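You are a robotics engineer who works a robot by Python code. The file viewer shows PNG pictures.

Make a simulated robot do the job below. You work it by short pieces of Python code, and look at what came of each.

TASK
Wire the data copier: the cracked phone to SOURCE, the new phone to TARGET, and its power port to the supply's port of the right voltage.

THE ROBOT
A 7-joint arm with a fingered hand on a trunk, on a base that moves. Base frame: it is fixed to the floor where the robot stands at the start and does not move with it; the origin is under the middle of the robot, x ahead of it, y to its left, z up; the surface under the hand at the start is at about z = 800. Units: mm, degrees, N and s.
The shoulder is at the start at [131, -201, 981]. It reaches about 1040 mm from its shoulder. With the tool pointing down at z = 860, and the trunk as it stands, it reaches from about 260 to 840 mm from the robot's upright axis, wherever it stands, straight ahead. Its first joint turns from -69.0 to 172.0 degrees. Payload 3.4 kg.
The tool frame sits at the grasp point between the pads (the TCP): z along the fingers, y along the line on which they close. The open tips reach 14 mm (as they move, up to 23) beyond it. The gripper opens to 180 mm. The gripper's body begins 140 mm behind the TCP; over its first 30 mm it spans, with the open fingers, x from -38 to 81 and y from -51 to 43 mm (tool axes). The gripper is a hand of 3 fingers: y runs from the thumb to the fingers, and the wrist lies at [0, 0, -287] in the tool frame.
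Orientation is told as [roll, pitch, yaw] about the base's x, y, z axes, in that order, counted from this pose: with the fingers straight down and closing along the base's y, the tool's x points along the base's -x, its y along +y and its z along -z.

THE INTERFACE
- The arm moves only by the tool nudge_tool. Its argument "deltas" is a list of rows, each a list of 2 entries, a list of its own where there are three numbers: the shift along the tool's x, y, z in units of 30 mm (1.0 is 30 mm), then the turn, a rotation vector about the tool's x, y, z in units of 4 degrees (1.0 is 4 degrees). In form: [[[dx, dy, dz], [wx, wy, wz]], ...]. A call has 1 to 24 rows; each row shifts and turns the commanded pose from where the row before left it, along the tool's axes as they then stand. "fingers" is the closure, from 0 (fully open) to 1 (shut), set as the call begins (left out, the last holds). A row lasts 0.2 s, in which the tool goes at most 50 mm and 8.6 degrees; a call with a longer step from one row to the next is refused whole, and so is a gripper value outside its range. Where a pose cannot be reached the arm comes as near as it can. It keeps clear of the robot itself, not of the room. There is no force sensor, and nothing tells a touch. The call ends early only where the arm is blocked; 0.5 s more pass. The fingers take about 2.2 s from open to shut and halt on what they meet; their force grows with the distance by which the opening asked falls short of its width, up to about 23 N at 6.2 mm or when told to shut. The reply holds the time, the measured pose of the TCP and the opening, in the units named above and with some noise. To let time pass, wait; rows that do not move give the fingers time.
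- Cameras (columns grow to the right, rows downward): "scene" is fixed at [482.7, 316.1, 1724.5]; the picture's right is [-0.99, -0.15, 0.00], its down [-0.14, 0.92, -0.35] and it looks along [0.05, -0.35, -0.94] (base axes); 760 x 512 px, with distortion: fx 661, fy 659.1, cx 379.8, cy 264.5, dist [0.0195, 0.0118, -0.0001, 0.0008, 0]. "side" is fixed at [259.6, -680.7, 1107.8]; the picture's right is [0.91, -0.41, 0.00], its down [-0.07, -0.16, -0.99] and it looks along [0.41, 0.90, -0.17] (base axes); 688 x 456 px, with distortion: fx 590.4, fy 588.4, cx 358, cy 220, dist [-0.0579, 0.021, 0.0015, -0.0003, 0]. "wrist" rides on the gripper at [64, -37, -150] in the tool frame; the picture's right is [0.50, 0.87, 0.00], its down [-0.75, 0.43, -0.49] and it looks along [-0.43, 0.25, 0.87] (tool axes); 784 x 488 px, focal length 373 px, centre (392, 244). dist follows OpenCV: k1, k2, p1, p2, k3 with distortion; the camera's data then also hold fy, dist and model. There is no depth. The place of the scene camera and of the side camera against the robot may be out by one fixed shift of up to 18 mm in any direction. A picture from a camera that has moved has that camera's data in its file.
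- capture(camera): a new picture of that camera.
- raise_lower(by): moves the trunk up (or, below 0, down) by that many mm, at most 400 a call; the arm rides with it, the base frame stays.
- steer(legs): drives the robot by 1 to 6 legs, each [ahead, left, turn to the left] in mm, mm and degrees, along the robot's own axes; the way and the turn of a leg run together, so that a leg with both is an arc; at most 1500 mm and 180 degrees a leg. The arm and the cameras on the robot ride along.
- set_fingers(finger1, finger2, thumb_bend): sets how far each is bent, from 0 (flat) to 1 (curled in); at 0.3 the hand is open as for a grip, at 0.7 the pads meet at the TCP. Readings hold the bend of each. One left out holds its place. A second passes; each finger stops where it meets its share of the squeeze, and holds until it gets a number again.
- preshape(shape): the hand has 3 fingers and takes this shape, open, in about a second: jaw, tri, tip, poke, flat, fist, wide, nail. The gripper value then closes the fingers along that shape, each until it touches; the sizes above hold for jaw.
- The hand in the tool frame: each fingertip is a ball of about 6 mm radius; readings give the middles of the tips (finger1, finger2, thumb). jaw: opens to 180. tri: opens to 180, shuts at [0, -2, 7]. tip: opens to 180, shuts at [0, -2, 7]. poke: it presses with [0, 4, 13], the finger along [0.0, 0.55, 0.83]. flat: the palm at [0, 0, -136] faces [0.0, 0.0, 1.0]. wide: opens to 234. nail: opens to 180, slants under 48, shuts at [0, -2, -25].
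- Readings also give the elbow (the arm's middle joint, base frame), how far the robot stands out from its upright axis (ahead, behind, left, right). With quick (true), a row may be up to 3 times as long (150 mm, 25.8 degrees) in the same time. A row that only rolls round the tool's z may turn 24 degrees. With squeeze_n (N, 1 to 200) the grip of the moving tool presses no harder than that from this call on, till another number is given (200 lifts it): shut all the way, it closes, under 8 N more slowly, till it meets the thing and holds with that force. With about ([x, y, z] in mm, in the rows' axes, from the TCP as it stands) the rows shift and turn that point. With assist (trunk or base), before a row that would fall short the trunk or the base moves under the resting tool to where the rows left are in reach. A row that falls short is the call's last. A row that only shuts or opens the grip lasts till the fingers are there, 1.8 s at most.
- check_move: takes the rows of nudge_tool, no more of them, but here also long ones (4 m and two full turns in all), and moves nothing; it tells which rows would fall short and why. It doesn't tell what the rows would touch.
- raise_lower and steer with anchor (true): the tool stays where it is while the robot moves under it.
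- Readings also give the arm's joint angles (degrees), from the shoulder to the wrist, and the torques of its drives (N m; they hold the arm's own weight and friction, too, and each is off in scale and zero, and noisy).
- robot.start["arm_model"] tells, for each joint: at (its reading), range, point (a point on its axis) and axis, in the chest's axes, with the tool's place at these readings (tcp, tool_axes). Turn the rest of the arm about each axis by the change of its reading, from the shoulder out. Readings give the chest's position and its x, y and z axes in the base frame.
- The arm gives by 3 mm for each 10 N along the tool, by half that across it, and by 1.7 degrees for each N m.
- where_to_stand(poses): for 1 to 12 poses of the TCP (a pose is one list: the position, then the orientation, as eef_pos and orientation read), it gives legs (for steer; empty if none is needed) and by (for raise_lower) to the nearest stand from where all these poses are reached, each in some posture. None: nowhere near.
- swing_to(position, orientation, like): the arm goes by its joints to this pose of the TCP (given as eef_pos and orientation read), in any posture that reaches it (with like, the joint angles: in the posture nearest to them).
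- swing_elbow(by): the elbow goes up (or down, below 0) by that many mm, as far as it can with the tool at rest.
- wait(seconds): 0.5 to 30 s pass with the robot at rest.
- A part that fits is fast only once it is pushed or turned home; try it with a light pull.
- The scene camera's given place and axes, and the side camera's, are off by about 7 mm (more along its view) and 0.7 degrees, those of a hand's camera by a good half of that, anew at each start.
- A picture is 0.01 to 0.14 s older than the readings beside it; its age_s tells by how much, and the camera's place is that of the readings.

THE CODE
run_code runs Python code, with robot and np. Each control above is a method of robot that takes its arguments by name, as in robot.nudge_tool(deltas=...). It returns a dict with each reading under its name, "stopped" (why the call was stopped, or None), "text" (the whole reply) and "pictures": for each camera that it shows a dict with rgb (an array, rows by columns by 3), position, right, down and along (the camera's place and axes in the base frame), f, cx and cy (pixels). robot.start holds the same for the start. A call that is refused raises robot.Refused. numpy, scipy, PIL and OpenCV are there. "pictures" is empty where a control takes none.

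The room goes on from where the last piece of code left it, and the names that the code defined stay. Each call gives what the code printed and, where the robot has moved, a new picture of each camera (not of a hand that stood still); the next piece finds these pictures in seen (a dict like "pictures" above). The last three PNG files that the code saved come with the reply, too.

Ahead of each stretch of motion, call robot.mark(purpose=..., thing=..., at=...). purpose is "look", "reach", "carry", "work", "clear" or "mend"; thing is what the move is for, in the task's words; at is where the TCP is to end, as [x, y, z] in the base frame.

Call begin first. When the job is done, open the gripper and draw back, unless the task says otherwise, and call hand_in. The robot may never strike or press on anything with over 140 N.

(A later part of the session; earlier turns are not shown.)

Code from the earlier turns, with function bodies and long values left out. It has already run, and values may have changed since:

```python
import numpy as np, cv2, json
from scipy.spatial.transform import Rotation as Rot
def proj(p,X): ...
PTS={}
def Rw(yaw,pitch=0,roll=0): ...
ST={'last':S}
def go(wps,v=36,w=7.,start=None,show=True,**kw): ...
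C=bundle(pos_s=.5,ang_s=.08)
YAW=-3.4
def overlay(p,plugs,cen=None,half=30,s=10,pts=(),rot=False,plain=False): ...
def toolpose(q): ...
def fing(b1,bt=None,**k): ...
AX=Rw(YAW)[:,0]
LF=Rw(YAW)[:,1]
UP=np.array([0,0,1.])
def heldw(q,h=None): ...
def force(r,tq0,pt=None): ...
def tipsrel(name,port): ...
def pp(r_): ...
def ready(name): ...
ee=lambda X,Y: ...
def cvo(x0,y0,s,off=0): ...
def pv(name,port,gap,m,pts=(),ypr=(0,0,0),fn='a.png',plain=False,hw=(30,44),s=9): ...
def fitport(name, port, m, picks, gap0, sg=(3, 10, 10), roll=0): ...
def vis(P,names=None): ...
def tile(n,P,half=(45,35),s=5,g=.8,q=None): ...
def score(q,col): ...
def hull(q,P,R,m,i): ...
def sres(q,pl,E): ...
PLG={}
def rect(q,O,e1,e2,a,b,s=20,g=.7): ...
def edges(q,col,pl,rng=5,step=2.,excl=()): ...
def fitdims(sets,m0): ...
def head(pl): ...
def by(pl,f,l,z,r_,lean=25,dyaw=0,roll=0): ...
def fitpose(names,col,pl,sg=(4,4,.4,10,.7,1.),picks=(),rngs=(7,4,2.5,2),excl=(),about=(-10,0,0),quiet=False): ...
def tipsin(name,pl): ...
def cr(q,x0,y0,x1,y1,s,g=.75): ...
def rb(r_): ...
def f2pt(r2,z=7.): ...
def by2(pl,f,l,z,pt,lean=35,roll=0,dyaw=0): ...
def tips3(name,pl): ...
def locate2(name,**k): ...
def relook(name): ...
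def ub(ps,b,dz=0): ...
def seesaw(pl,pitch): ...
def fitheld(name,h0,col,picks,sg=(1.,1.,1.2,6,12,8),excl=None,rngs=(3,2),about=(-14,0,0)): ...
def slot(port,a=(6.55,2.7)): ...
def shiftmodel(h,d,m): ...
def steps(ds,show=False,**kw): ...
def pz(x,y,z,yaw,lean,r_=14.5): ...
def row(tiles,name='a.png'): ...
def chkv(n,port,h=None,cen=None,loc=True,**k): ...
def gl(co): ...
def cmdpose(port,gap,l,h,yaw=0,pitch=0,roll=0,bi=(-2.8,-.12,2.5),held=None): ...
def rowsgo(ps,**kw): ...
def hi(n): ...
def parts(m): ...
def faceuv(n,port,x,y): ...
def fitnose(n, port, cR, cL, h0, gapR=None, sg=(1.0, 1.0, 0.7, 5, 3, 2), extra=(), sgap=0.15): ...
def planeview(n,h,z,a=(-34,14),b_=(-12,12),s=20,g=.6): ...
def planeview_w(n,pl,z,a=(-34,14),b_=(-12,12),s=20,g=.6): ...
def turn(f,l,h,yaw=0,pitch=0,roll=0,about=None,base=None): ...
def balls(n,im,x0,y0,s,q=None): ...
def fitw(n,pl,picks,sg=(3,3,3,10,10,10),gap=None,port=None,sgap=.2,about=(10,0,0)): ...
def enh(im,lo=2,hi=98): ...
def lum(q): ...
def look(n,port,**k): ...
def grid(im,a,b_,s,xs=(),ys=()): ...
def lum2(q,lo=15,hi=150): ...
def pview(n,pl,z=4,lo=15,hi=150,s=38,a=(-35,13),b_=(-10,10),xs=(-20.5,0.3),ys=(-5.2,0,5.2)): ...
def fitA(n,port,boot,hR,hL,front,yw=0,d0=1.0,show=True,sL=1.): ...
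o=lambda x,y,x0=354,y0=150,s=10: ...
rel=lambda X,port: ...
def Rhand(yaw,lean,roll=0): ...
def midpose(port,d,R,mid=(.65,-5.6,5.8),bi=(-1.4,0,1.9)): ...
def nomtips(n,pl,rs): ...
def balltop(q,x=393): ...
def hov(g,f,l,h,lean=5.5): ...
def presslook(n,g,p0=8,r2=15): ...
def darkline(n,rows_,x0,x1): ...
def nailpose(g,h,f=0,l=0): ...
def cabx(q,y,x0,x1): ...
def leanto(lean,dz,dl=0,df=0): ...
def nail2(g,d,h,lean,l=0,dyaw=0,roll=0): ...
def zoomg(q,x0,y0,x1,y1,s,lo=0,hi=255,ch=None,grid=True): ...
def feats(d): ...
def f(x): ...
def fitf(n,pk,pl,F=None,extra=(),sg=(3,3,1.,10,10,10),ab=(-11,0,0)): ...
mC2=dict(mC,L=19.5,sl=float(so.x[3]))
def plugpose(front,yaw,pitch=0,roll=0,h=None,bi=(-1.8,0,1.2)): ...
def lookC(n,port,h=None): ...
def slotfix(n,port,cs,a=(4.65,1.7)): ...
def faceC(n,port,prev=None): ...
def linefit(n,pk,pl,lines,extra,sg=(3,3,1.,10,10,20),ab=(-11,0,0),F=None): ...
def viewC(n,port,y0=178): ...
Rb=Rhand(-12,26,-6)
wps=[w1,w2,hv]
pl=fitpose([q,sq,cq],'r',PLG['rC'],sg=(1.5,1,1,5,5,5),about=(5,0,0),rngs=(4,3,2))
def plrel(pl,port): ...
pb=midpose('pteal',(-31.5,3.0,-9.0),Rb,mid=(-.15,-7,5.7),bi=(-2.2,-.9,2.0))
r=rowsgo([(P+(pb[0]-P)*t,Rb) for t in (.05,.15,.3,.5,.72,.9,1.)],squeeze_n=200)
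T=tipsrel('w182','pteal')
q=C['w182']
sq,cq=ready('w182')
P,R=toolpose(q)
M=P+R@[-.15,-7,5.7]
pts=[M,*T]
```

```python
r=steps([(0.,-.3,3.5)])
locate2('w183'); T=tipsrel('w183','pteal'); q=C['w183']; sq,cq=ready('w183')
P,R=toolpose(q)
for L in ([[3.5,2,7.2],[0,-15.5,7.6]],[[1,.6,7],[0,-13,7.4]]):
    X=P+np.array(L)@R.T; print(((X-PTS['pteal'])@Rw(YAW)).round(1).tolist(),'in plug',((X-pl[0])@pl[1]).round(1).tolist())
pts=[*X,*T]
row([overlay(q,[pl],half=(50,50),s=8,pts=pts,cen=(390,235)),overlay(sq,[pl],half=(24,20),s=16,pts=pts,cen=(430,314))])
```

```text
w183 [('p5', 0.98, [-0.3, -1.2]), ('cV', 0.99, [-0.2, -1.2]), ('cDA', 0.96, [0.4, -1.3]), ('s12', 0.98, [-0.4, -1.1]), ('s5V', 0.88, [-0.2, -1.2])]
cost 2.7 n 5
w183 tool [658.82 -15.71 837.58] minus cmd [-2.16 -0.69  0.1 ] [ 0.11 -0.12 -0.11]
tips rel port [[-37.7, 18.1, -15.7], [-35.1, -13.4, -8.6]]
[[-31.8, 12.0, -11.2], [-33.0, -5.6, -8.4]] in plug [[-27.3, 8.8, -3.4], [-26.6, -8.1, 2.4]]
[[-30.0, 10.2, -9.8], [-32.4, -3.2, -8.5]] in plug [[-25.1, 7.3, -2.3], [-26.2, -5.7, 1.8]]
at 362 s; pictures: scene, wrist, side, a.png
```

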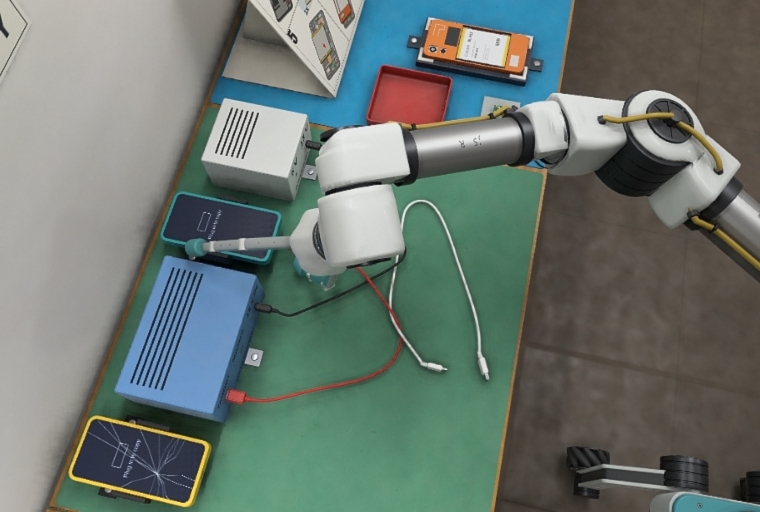

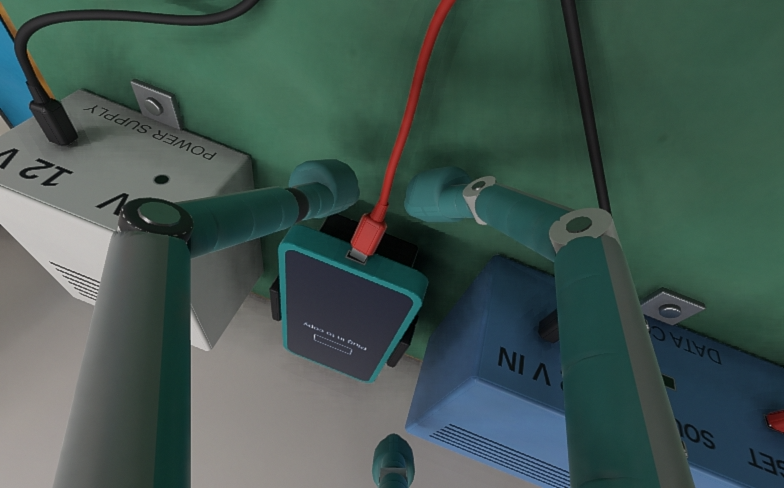

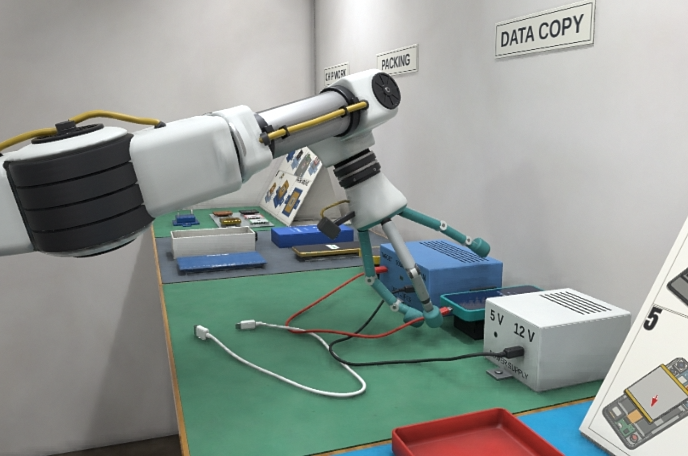

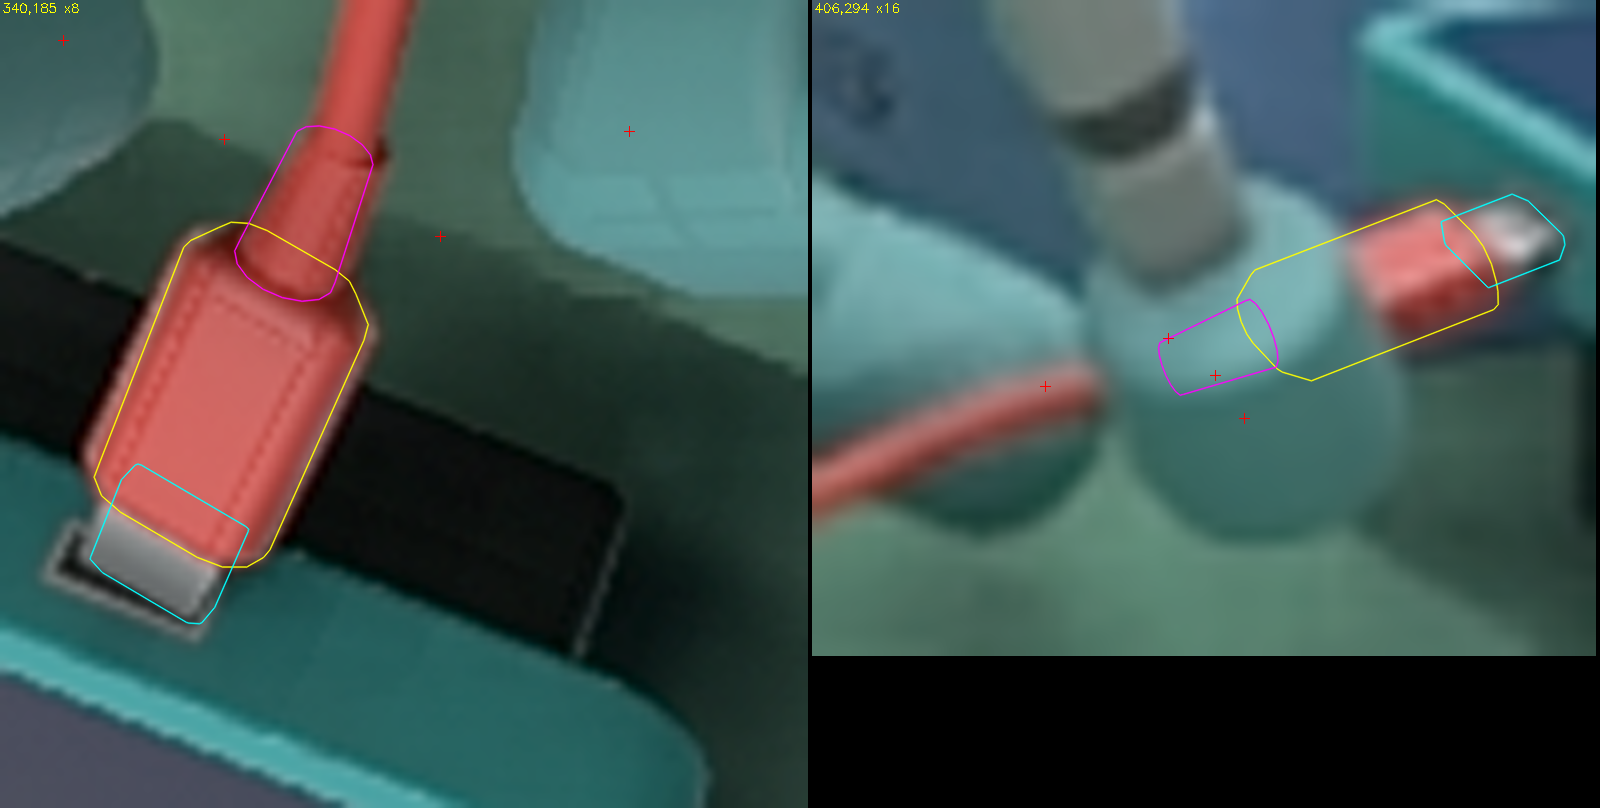

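```python
tq0=np.array(r['joint torques'])
r=fing(0.72,0.676); print('F',force(r,tq0))
def seeC(n,port,pl,fit=True,sg=(1.5,1.5,1.5,6,6,5)):
    locate2(n); T=tipsrel(n,port); q=C[n]; sq,cq=ready(n); pts=slot(port,(4.65,1.7))
    u=proj(q,PTS[port]-AX*10)[0].astype(int); w=proj(sq,PTS[port]-AX*12)[0].astype(int)
    row([zoomg(q,u[0]-24,u[1]-38,u[0]+28,u[1]+24,16,15,200),zoomg(sq,w[0]-22,w[1]-14,w[0]+18,w[1]+14,22,20,220)])
    row([rect(lum(q),PTS[port],-LF,UP,(-10,10),(-8,4),s=45,g=.7)],'b.png')
seeC('w184','pteal',pl)
```

```text
bend [0.72, 0.0, 0.67] tips [[-0.2, 0.6, 3.7], [0.4, -13.5, 7.2]] centres 14.54 tq [26.68, -2.14, 9.38, -1.58, -0.05, -0.63, -0.08] None
F [ 2.24 -0.2   0.62]
w184 [('psrc', 0.98, [-2.4, -1.0]), ('p5', 0.98, [0.0, -1.1]), ('cCO', 0.96, [-0.8, -0.4]), ('cDA', 0.95, [-0.1, -1.1]), ('s12', 0.98, [0.0, -1.0]), ('s5V', 0.99, [0.2, -1.1])]
cost 45.1 n 6
w184 tool [657.87 -15.43 837.75] minus cmd [-3.12 -0.41  0.27] [ 0.14 -0.09 -0.06]
tips rel port [[-31.3, 10.8, -6.1], [-34.0, -3.3, -8.2]]
at 364 s; pictures: scene, wrist, side, a.png, b.png
```

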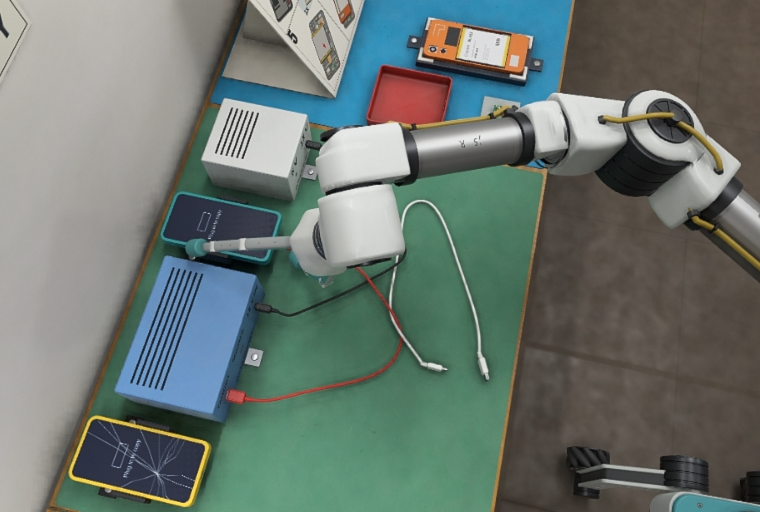

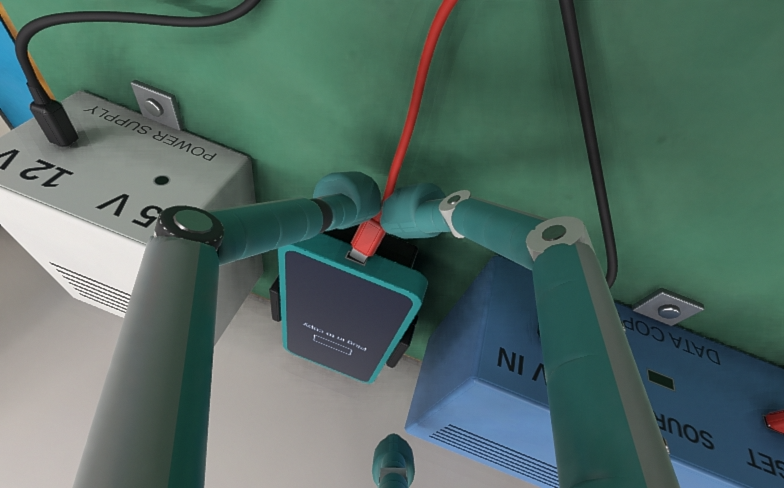

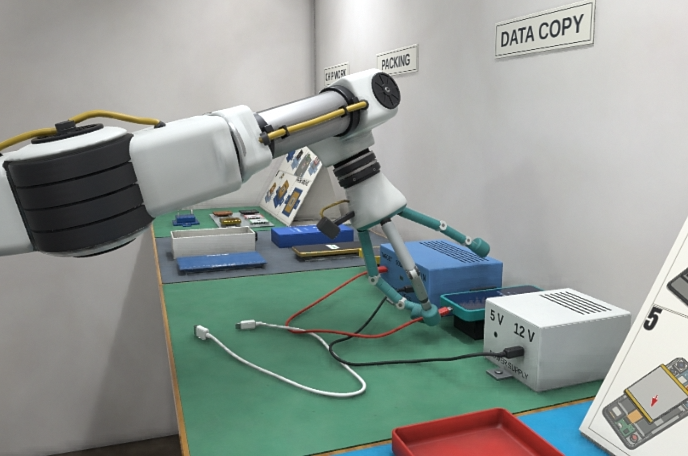

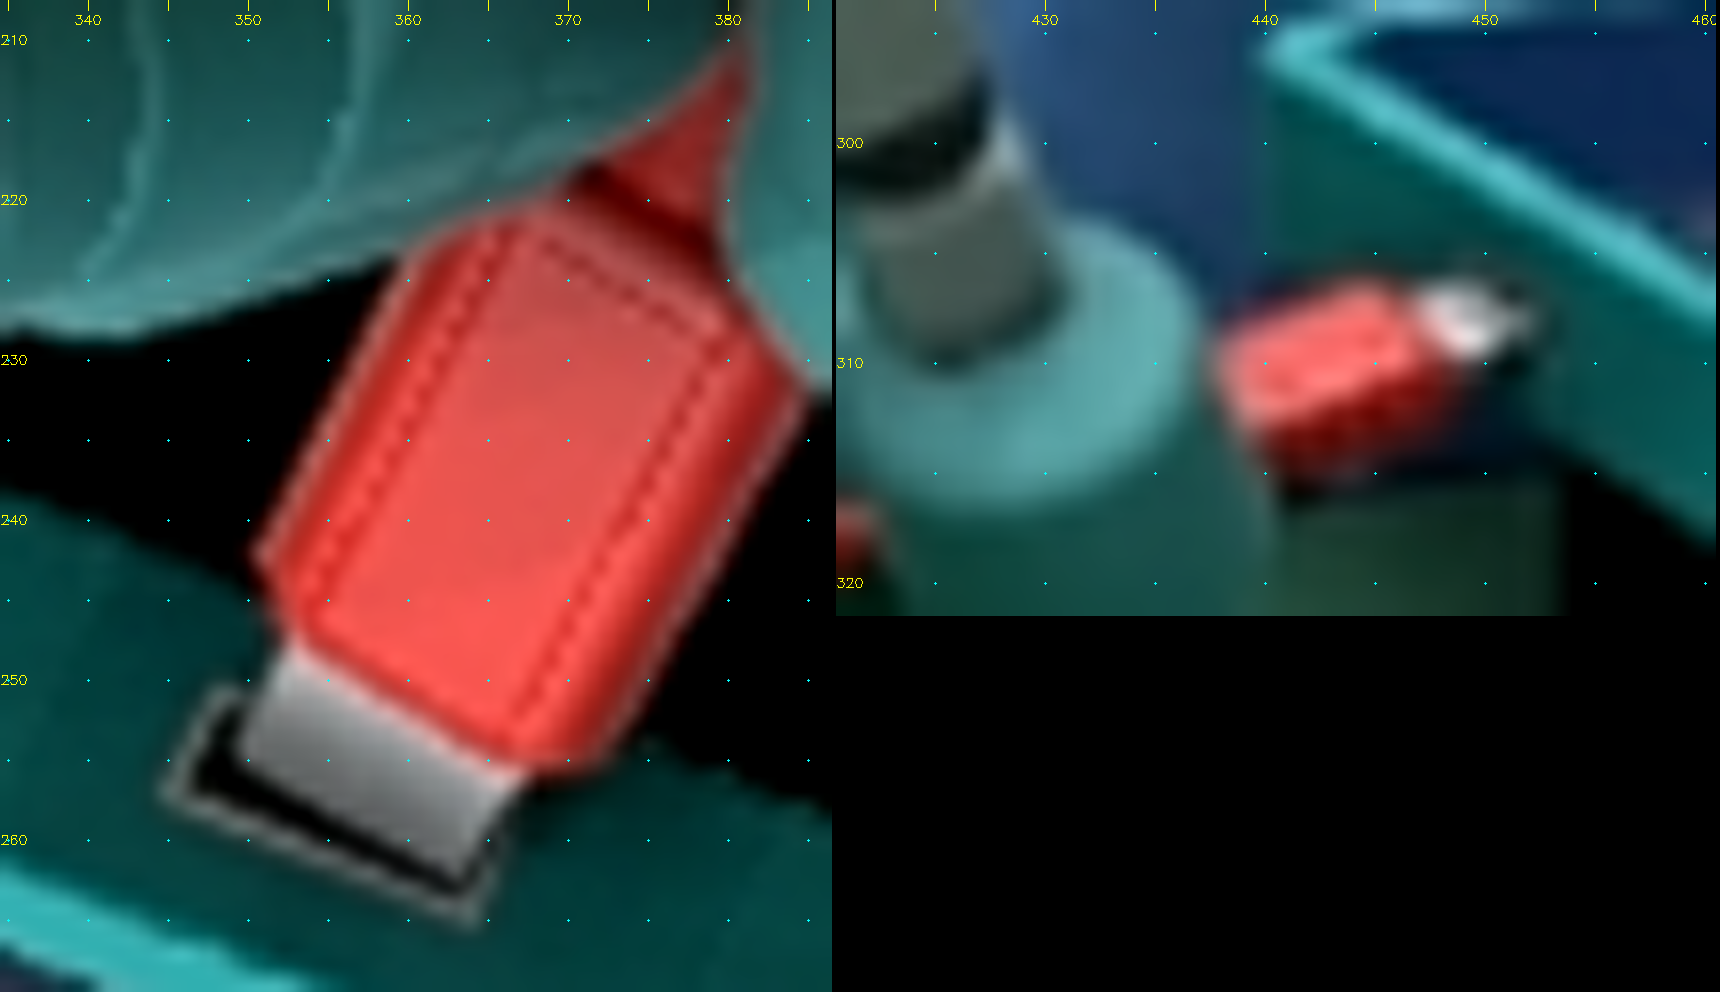

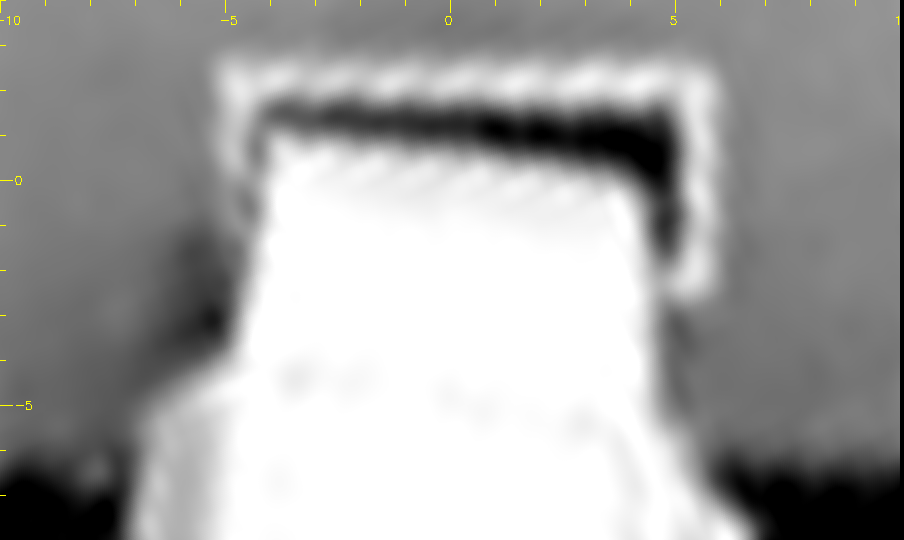

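```python
P,R=ST['cmd']; ab=P+R@np.array([0,-6.5,5.6])
robot.mark(purpose='work',thing='red small plug into the new phone',at=(P+AX*10-LF*3+UP*9).round(0).tolist())
ps=[turn(f,l,h,roll=ro,about=ab) for f,l,h,ro in [(0,-.6,1.6,-1.1),(-.1,-1.6,4.4,-3),(-.2,-2.6,7.2,-4.9),(-.2,-3.1,8.8,-6)]]
r=rowsgo(ps); print('F',force(r,tq0),r['fingertips'])
seeC('w185','pteal',pl)
```

```text
F [ 3.16 -0.64  0.24] [[1.3, 1.2, 3.5], [-120.0, 68.9, -16.4], [0.4, -13.5, 7.2]]
w185 [('psrc', 0.98, [-2.5, 0.1]), ('p5', 0.97, [0.1, -0.2]), ('cV', 0.96, [-0.5, 0.0]), ('cCO', 0.96, [-0.9, 0.7]), ('cDA', 0.96, [-0.2, 0.0]), ('sV', 0.95, [0.2, -0.1]), ('s12', 0.97, [0.1, -0.2]), ('s5', 0.86, [0.5, -0.1]), ('s5V', 0.98, [0.3, -0.2])]
cost 53.1 n 9
w185 tool [658.1  -17.52 846.96] minus cmd [-2.52  0.17  1.47] [ 0.39  0.32 -0.1 ]
tips rel port [[-32.2, 9.3, 2.5], [-33.6, -5.8, 2.4]]
at 365 s; pictures: scene, wrist, side, a.png, b.png
```

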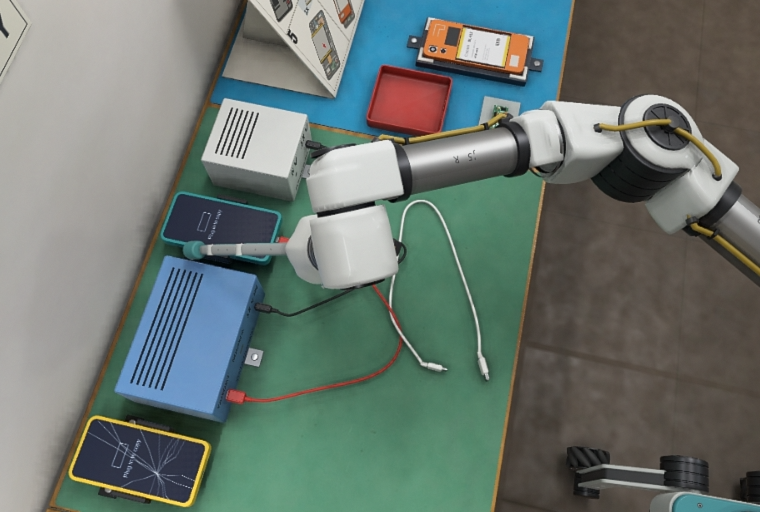

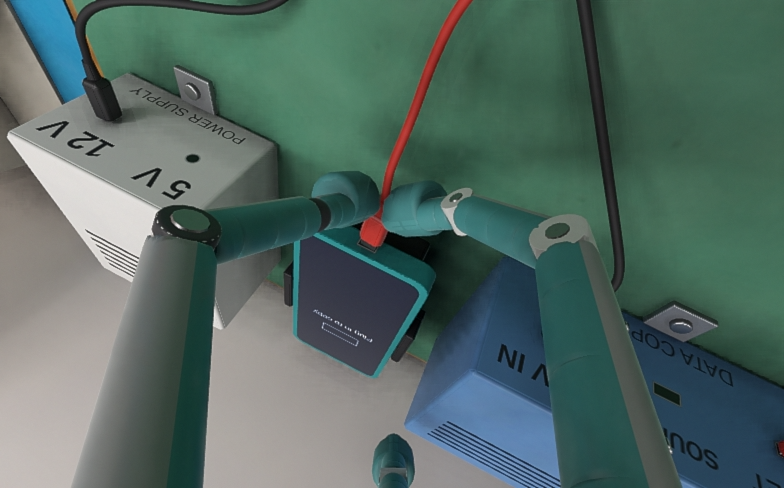

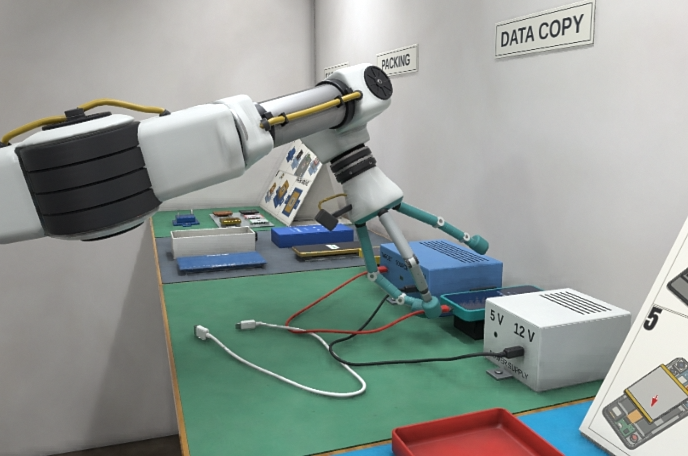

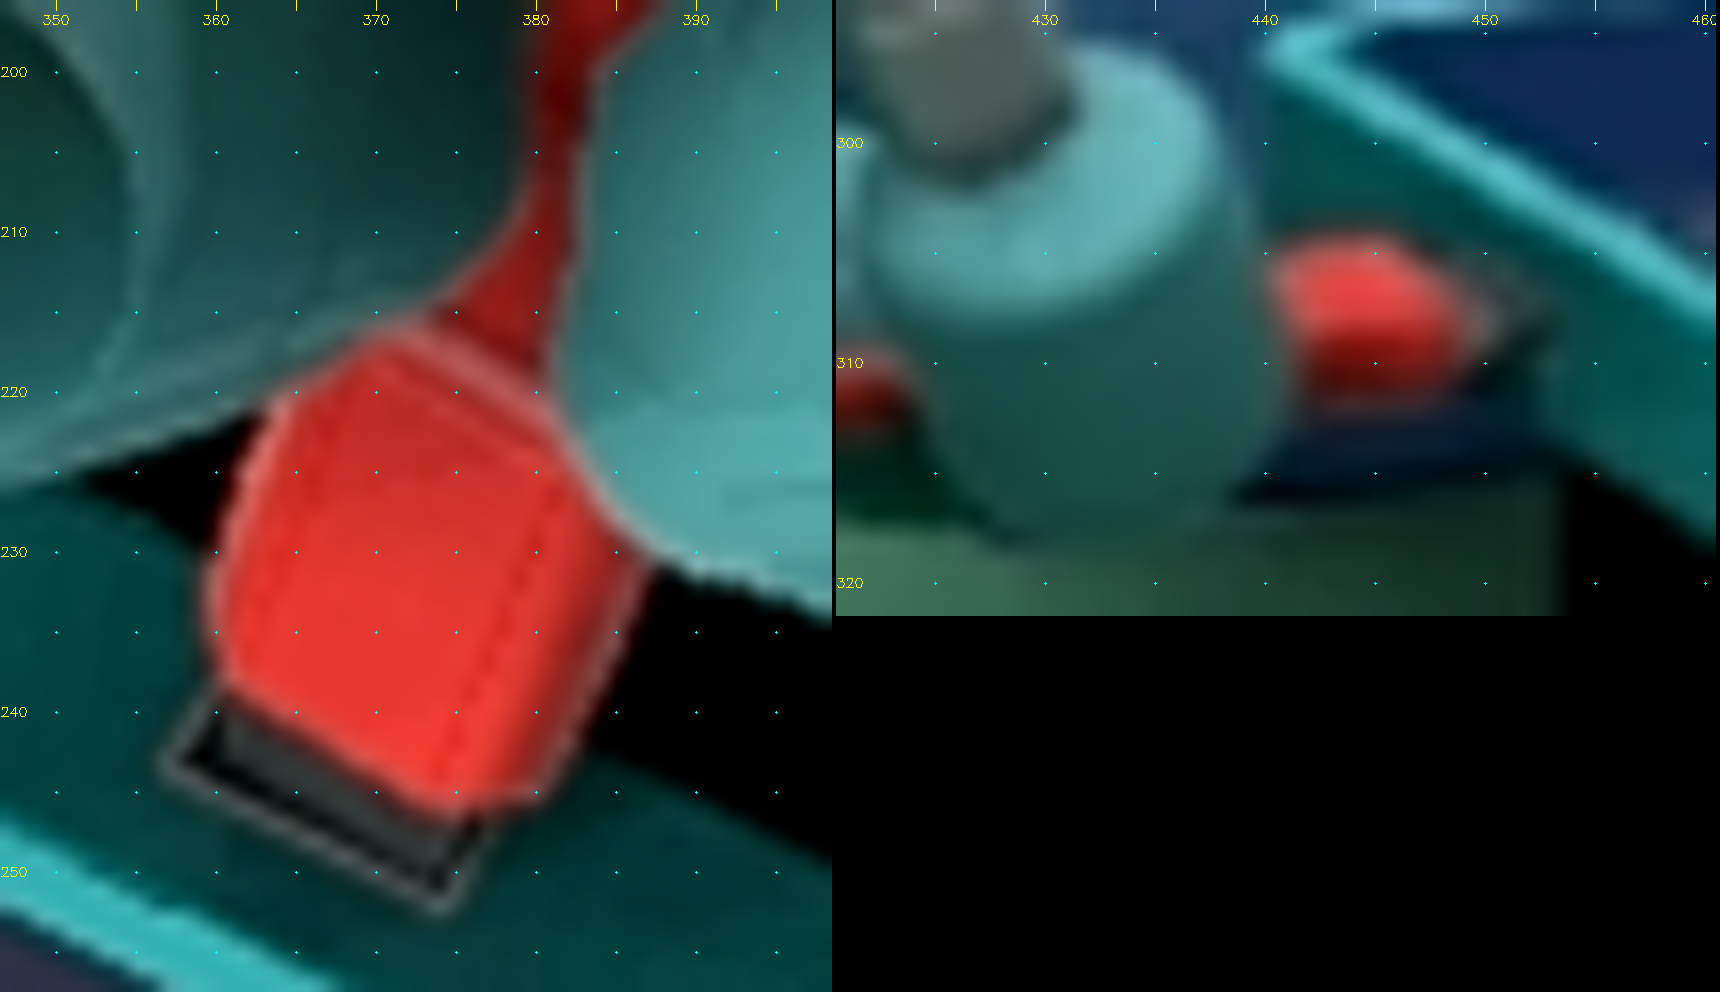

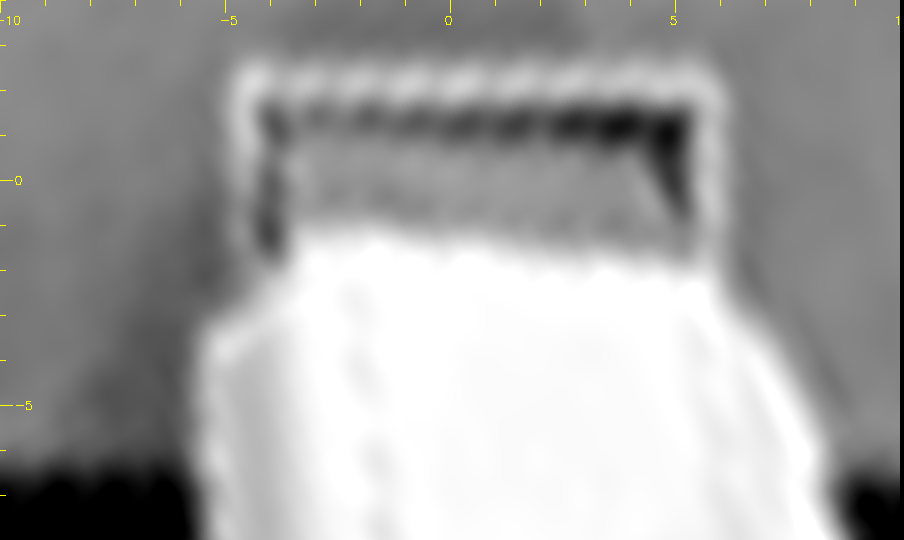

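```python
slotfix('w185','pteal',[None,None,(358.3,242.7),(373.8,250.8)])
q=C['w185']; sq,cq=ready('w185')
R_=Rw(YAW-2,1,3); pl0=(PTS['pteal']-R_[:,0]*6.2,R_,mC2)
h_=fitf('w185',{'rR':(370.3,217.8),'rL':(382,224.5),'fR':(362.3,238),'fL':(374.3,245.3)},pl0,sg=(2,.4,.4,10,15,10),ab=(6.2,0,0))
pl=heldw(q,h_); plrel(pl,'pteal'); pts=slot('pteal',(4.65,1.7))
row([overlay(q,[pl],half=(24,30),s=14,pts=pts),overlay(sq,[pl],half=(20,14),s=17,pts=pts),overlay(cq,[pl],half=(14,14),s=17,pts=pts)])
P,R=toolpose(q); print('f2',P+R@np.array(r['fingertips'][1]))
```

```text
slot px off [[-0.7, -1.1], [-1.0, -0.9]]
dx [ 0.53  0.54 -0.14 -0.83 -3.29 -0.09] sd [0.74 0.3  0.41 0.98 1.27 2.27] res [-1.4 -1.4  2.6  1.3 -0.2  0.4 -0.2 -0.4]
P [684.7  -27.2  840.24] ypr [-6.4  -2.24  2.9 ]
tips in plug [[-26.7, 7.9, 3.7], [-27.3, -7.3, 4.4]]
front rel [-5.6  0.9 -0.4] ypr [-3.  -2.2  2.9] [(-19.5, [-25.1, 1.9, -1.1]), (-25, [-30.6, 2.2, -1.3])]
f2 [777.88  28.73 902.34]
at 365 s; pictures: a.png
```

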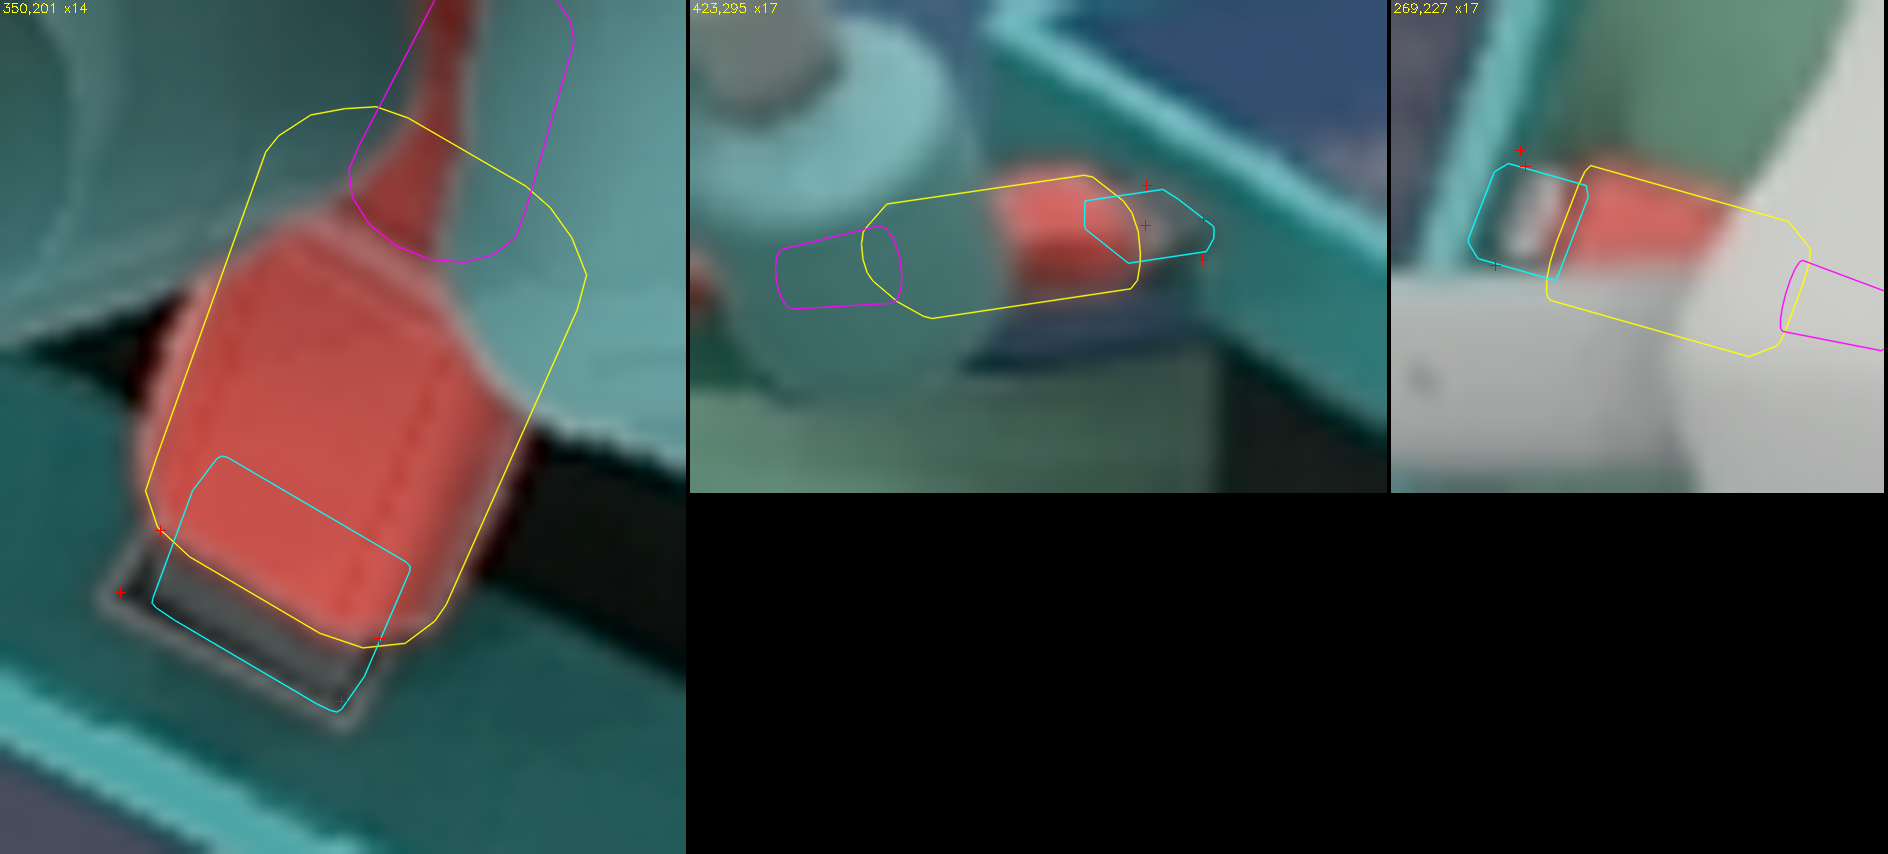

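```python
r=steps([(1.5,-.7,-.2),(4.5,-1.1,-.4),(8,-1.2,-.4)]); print('F',force(r,tq0),r['fingertips'])
seeC('w186','pteal',pl)
```

```text
F [12.71 -0.04 -0.77] [[1.6, 1.1, 3.8], [-120.0, 68.9, -16.4], [0.4, -13.5, 7.2]]
w186 [('psrc', 0.98, [-2.6, 0.2]), ('p5', 0.97, [0.5, -0.3]), ('cCO', 0.97, [-1.0, 0.8]), ('cDA', 0.96, [-0.4, 0.2]), ('sV', 0.95, [0.7, -0.3]), ('s12', 0.97, [0.6, -0.4]), ('s5', 0.86, [0.9, -0.2]), ('s5V', 0.98, [0.7, -0.3])]
cost 55.1 n 8
w186 tool [662.37 -18.29 846.25] minus cmd [-6.18  1.07  1.16] [ 0.35  0.63 -0.3 ]
tips rel port [[-28.1, 8.6, 1.4], [-29.4, -6.4, 1.8]]
at 367 s; pictures: scene, wrist, side, a.png, b.png
```

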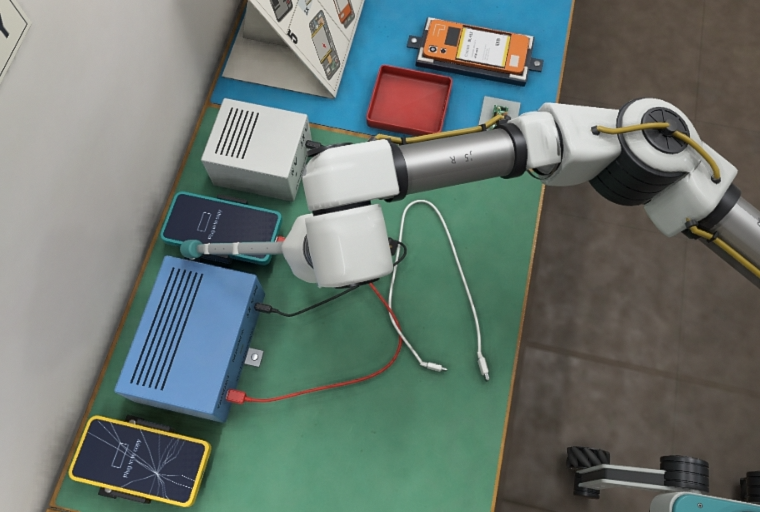

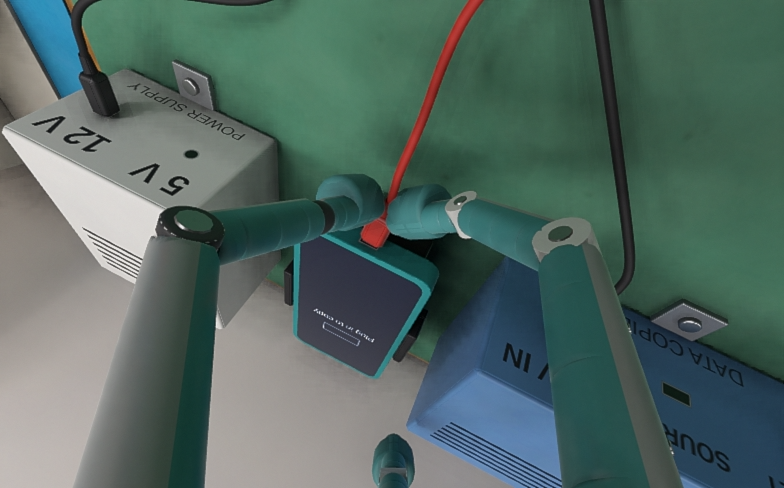

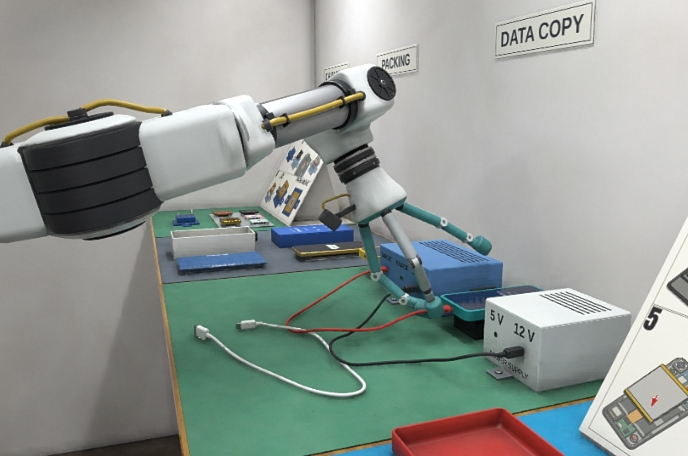

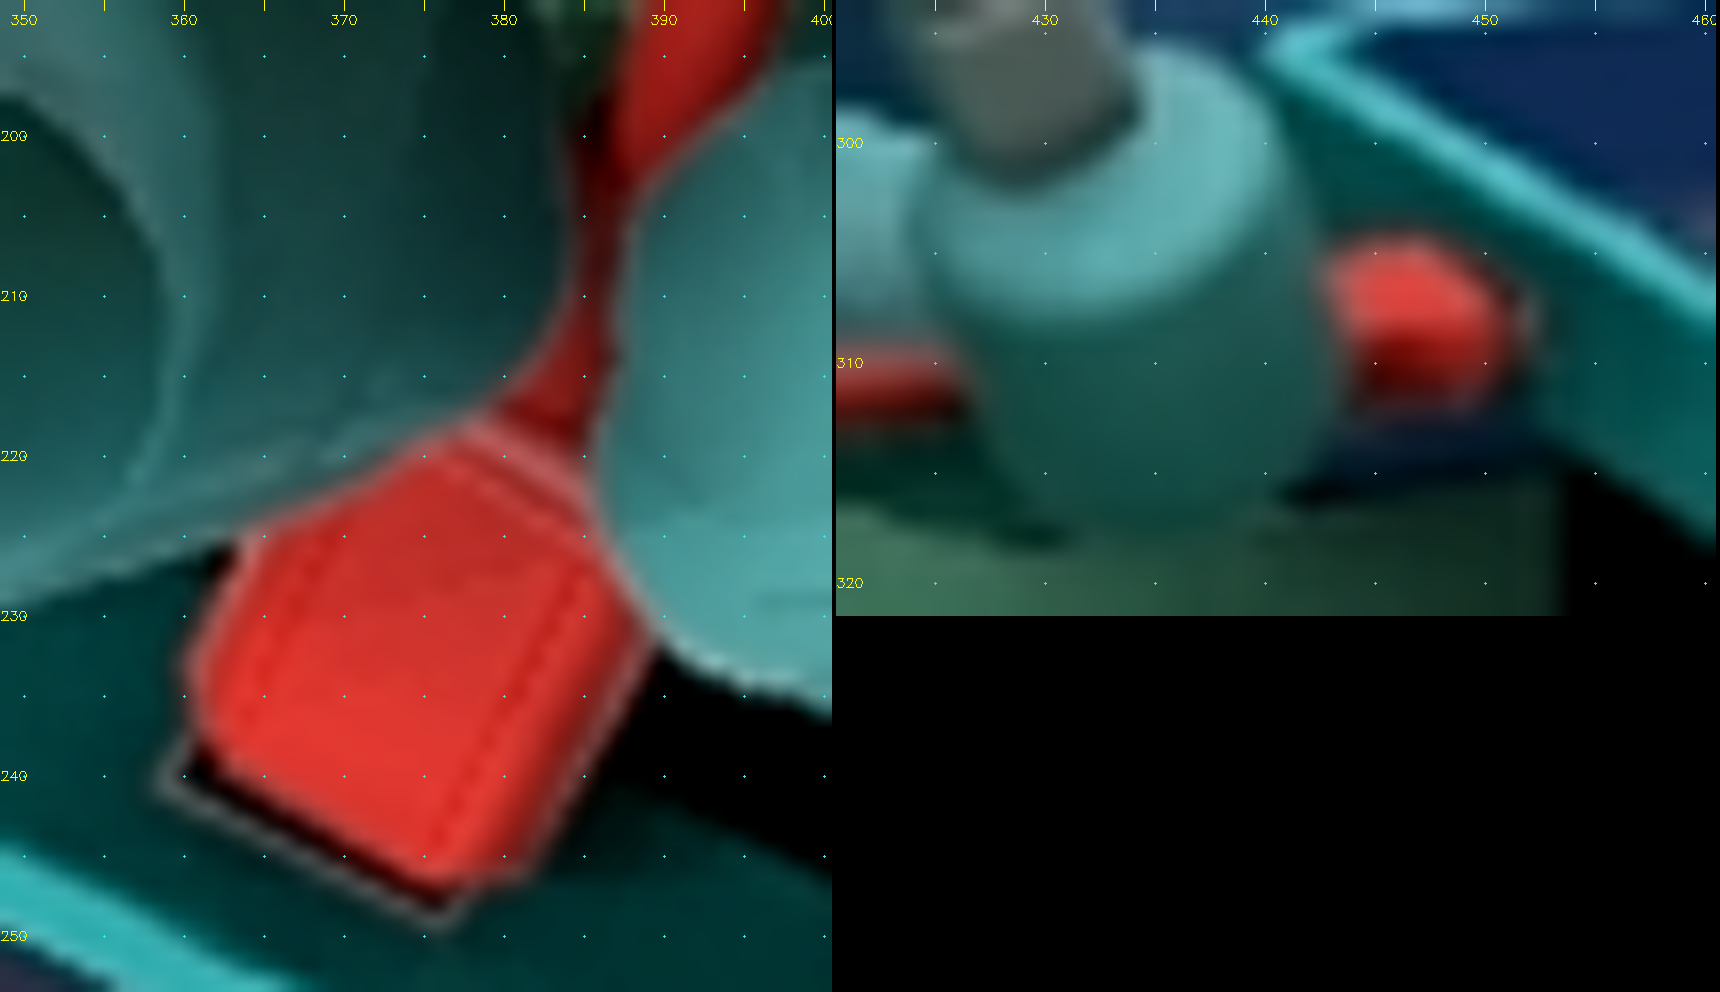

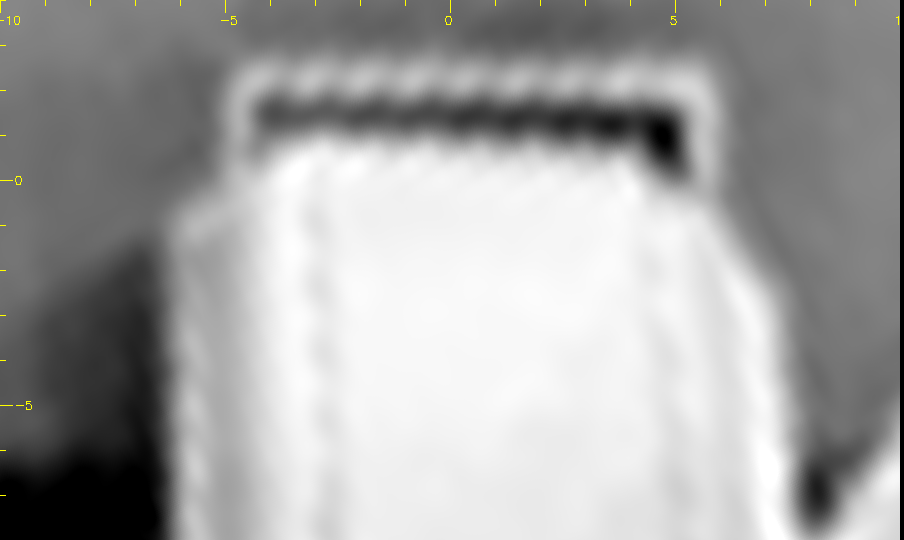

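```python
r=steps([(1.5,-1.2,-.1),(4.5,-1.6,-.1)]); print('F',force(r,tq0),r['fingertips'])
seeC('w187','pteal',pl)
```

```text
F [12.78 -2.7  -1.48] [[4.1, -1.2, 3.8], [-120.0, 68.9, -16.4], [0.8, -17.6, 7.5]]
w187 [('psrc', 0.98, [-2.9, 0.8]), ('p5', 0.97, [1.3, 0.7]), ('cCO', 0.97, [-1.4, 1.6]), ('cDA', 0.96, [-0.9, 0.9]), ('sV', 0.95, [1.8, 0.7]), ('s12', 0.97, [1.6, 0.7]), ('s5', 0.86, [1.7, 0.7]), ('s5V', 0.98, [1.6, 0.6])]
cost 57.0 n 8
w187 tool [666.11 -17.93 847.4 ] minus cmd [-6.83  3.3   2.41] [ 0.37  0.56 -0.3 ]
tips rel port [[-27.2, 7.4, 1.9], [-27.0, -9.7, 3.2]]
at 368 s; pictures: scene, wrist, side, a.png, b.png
```

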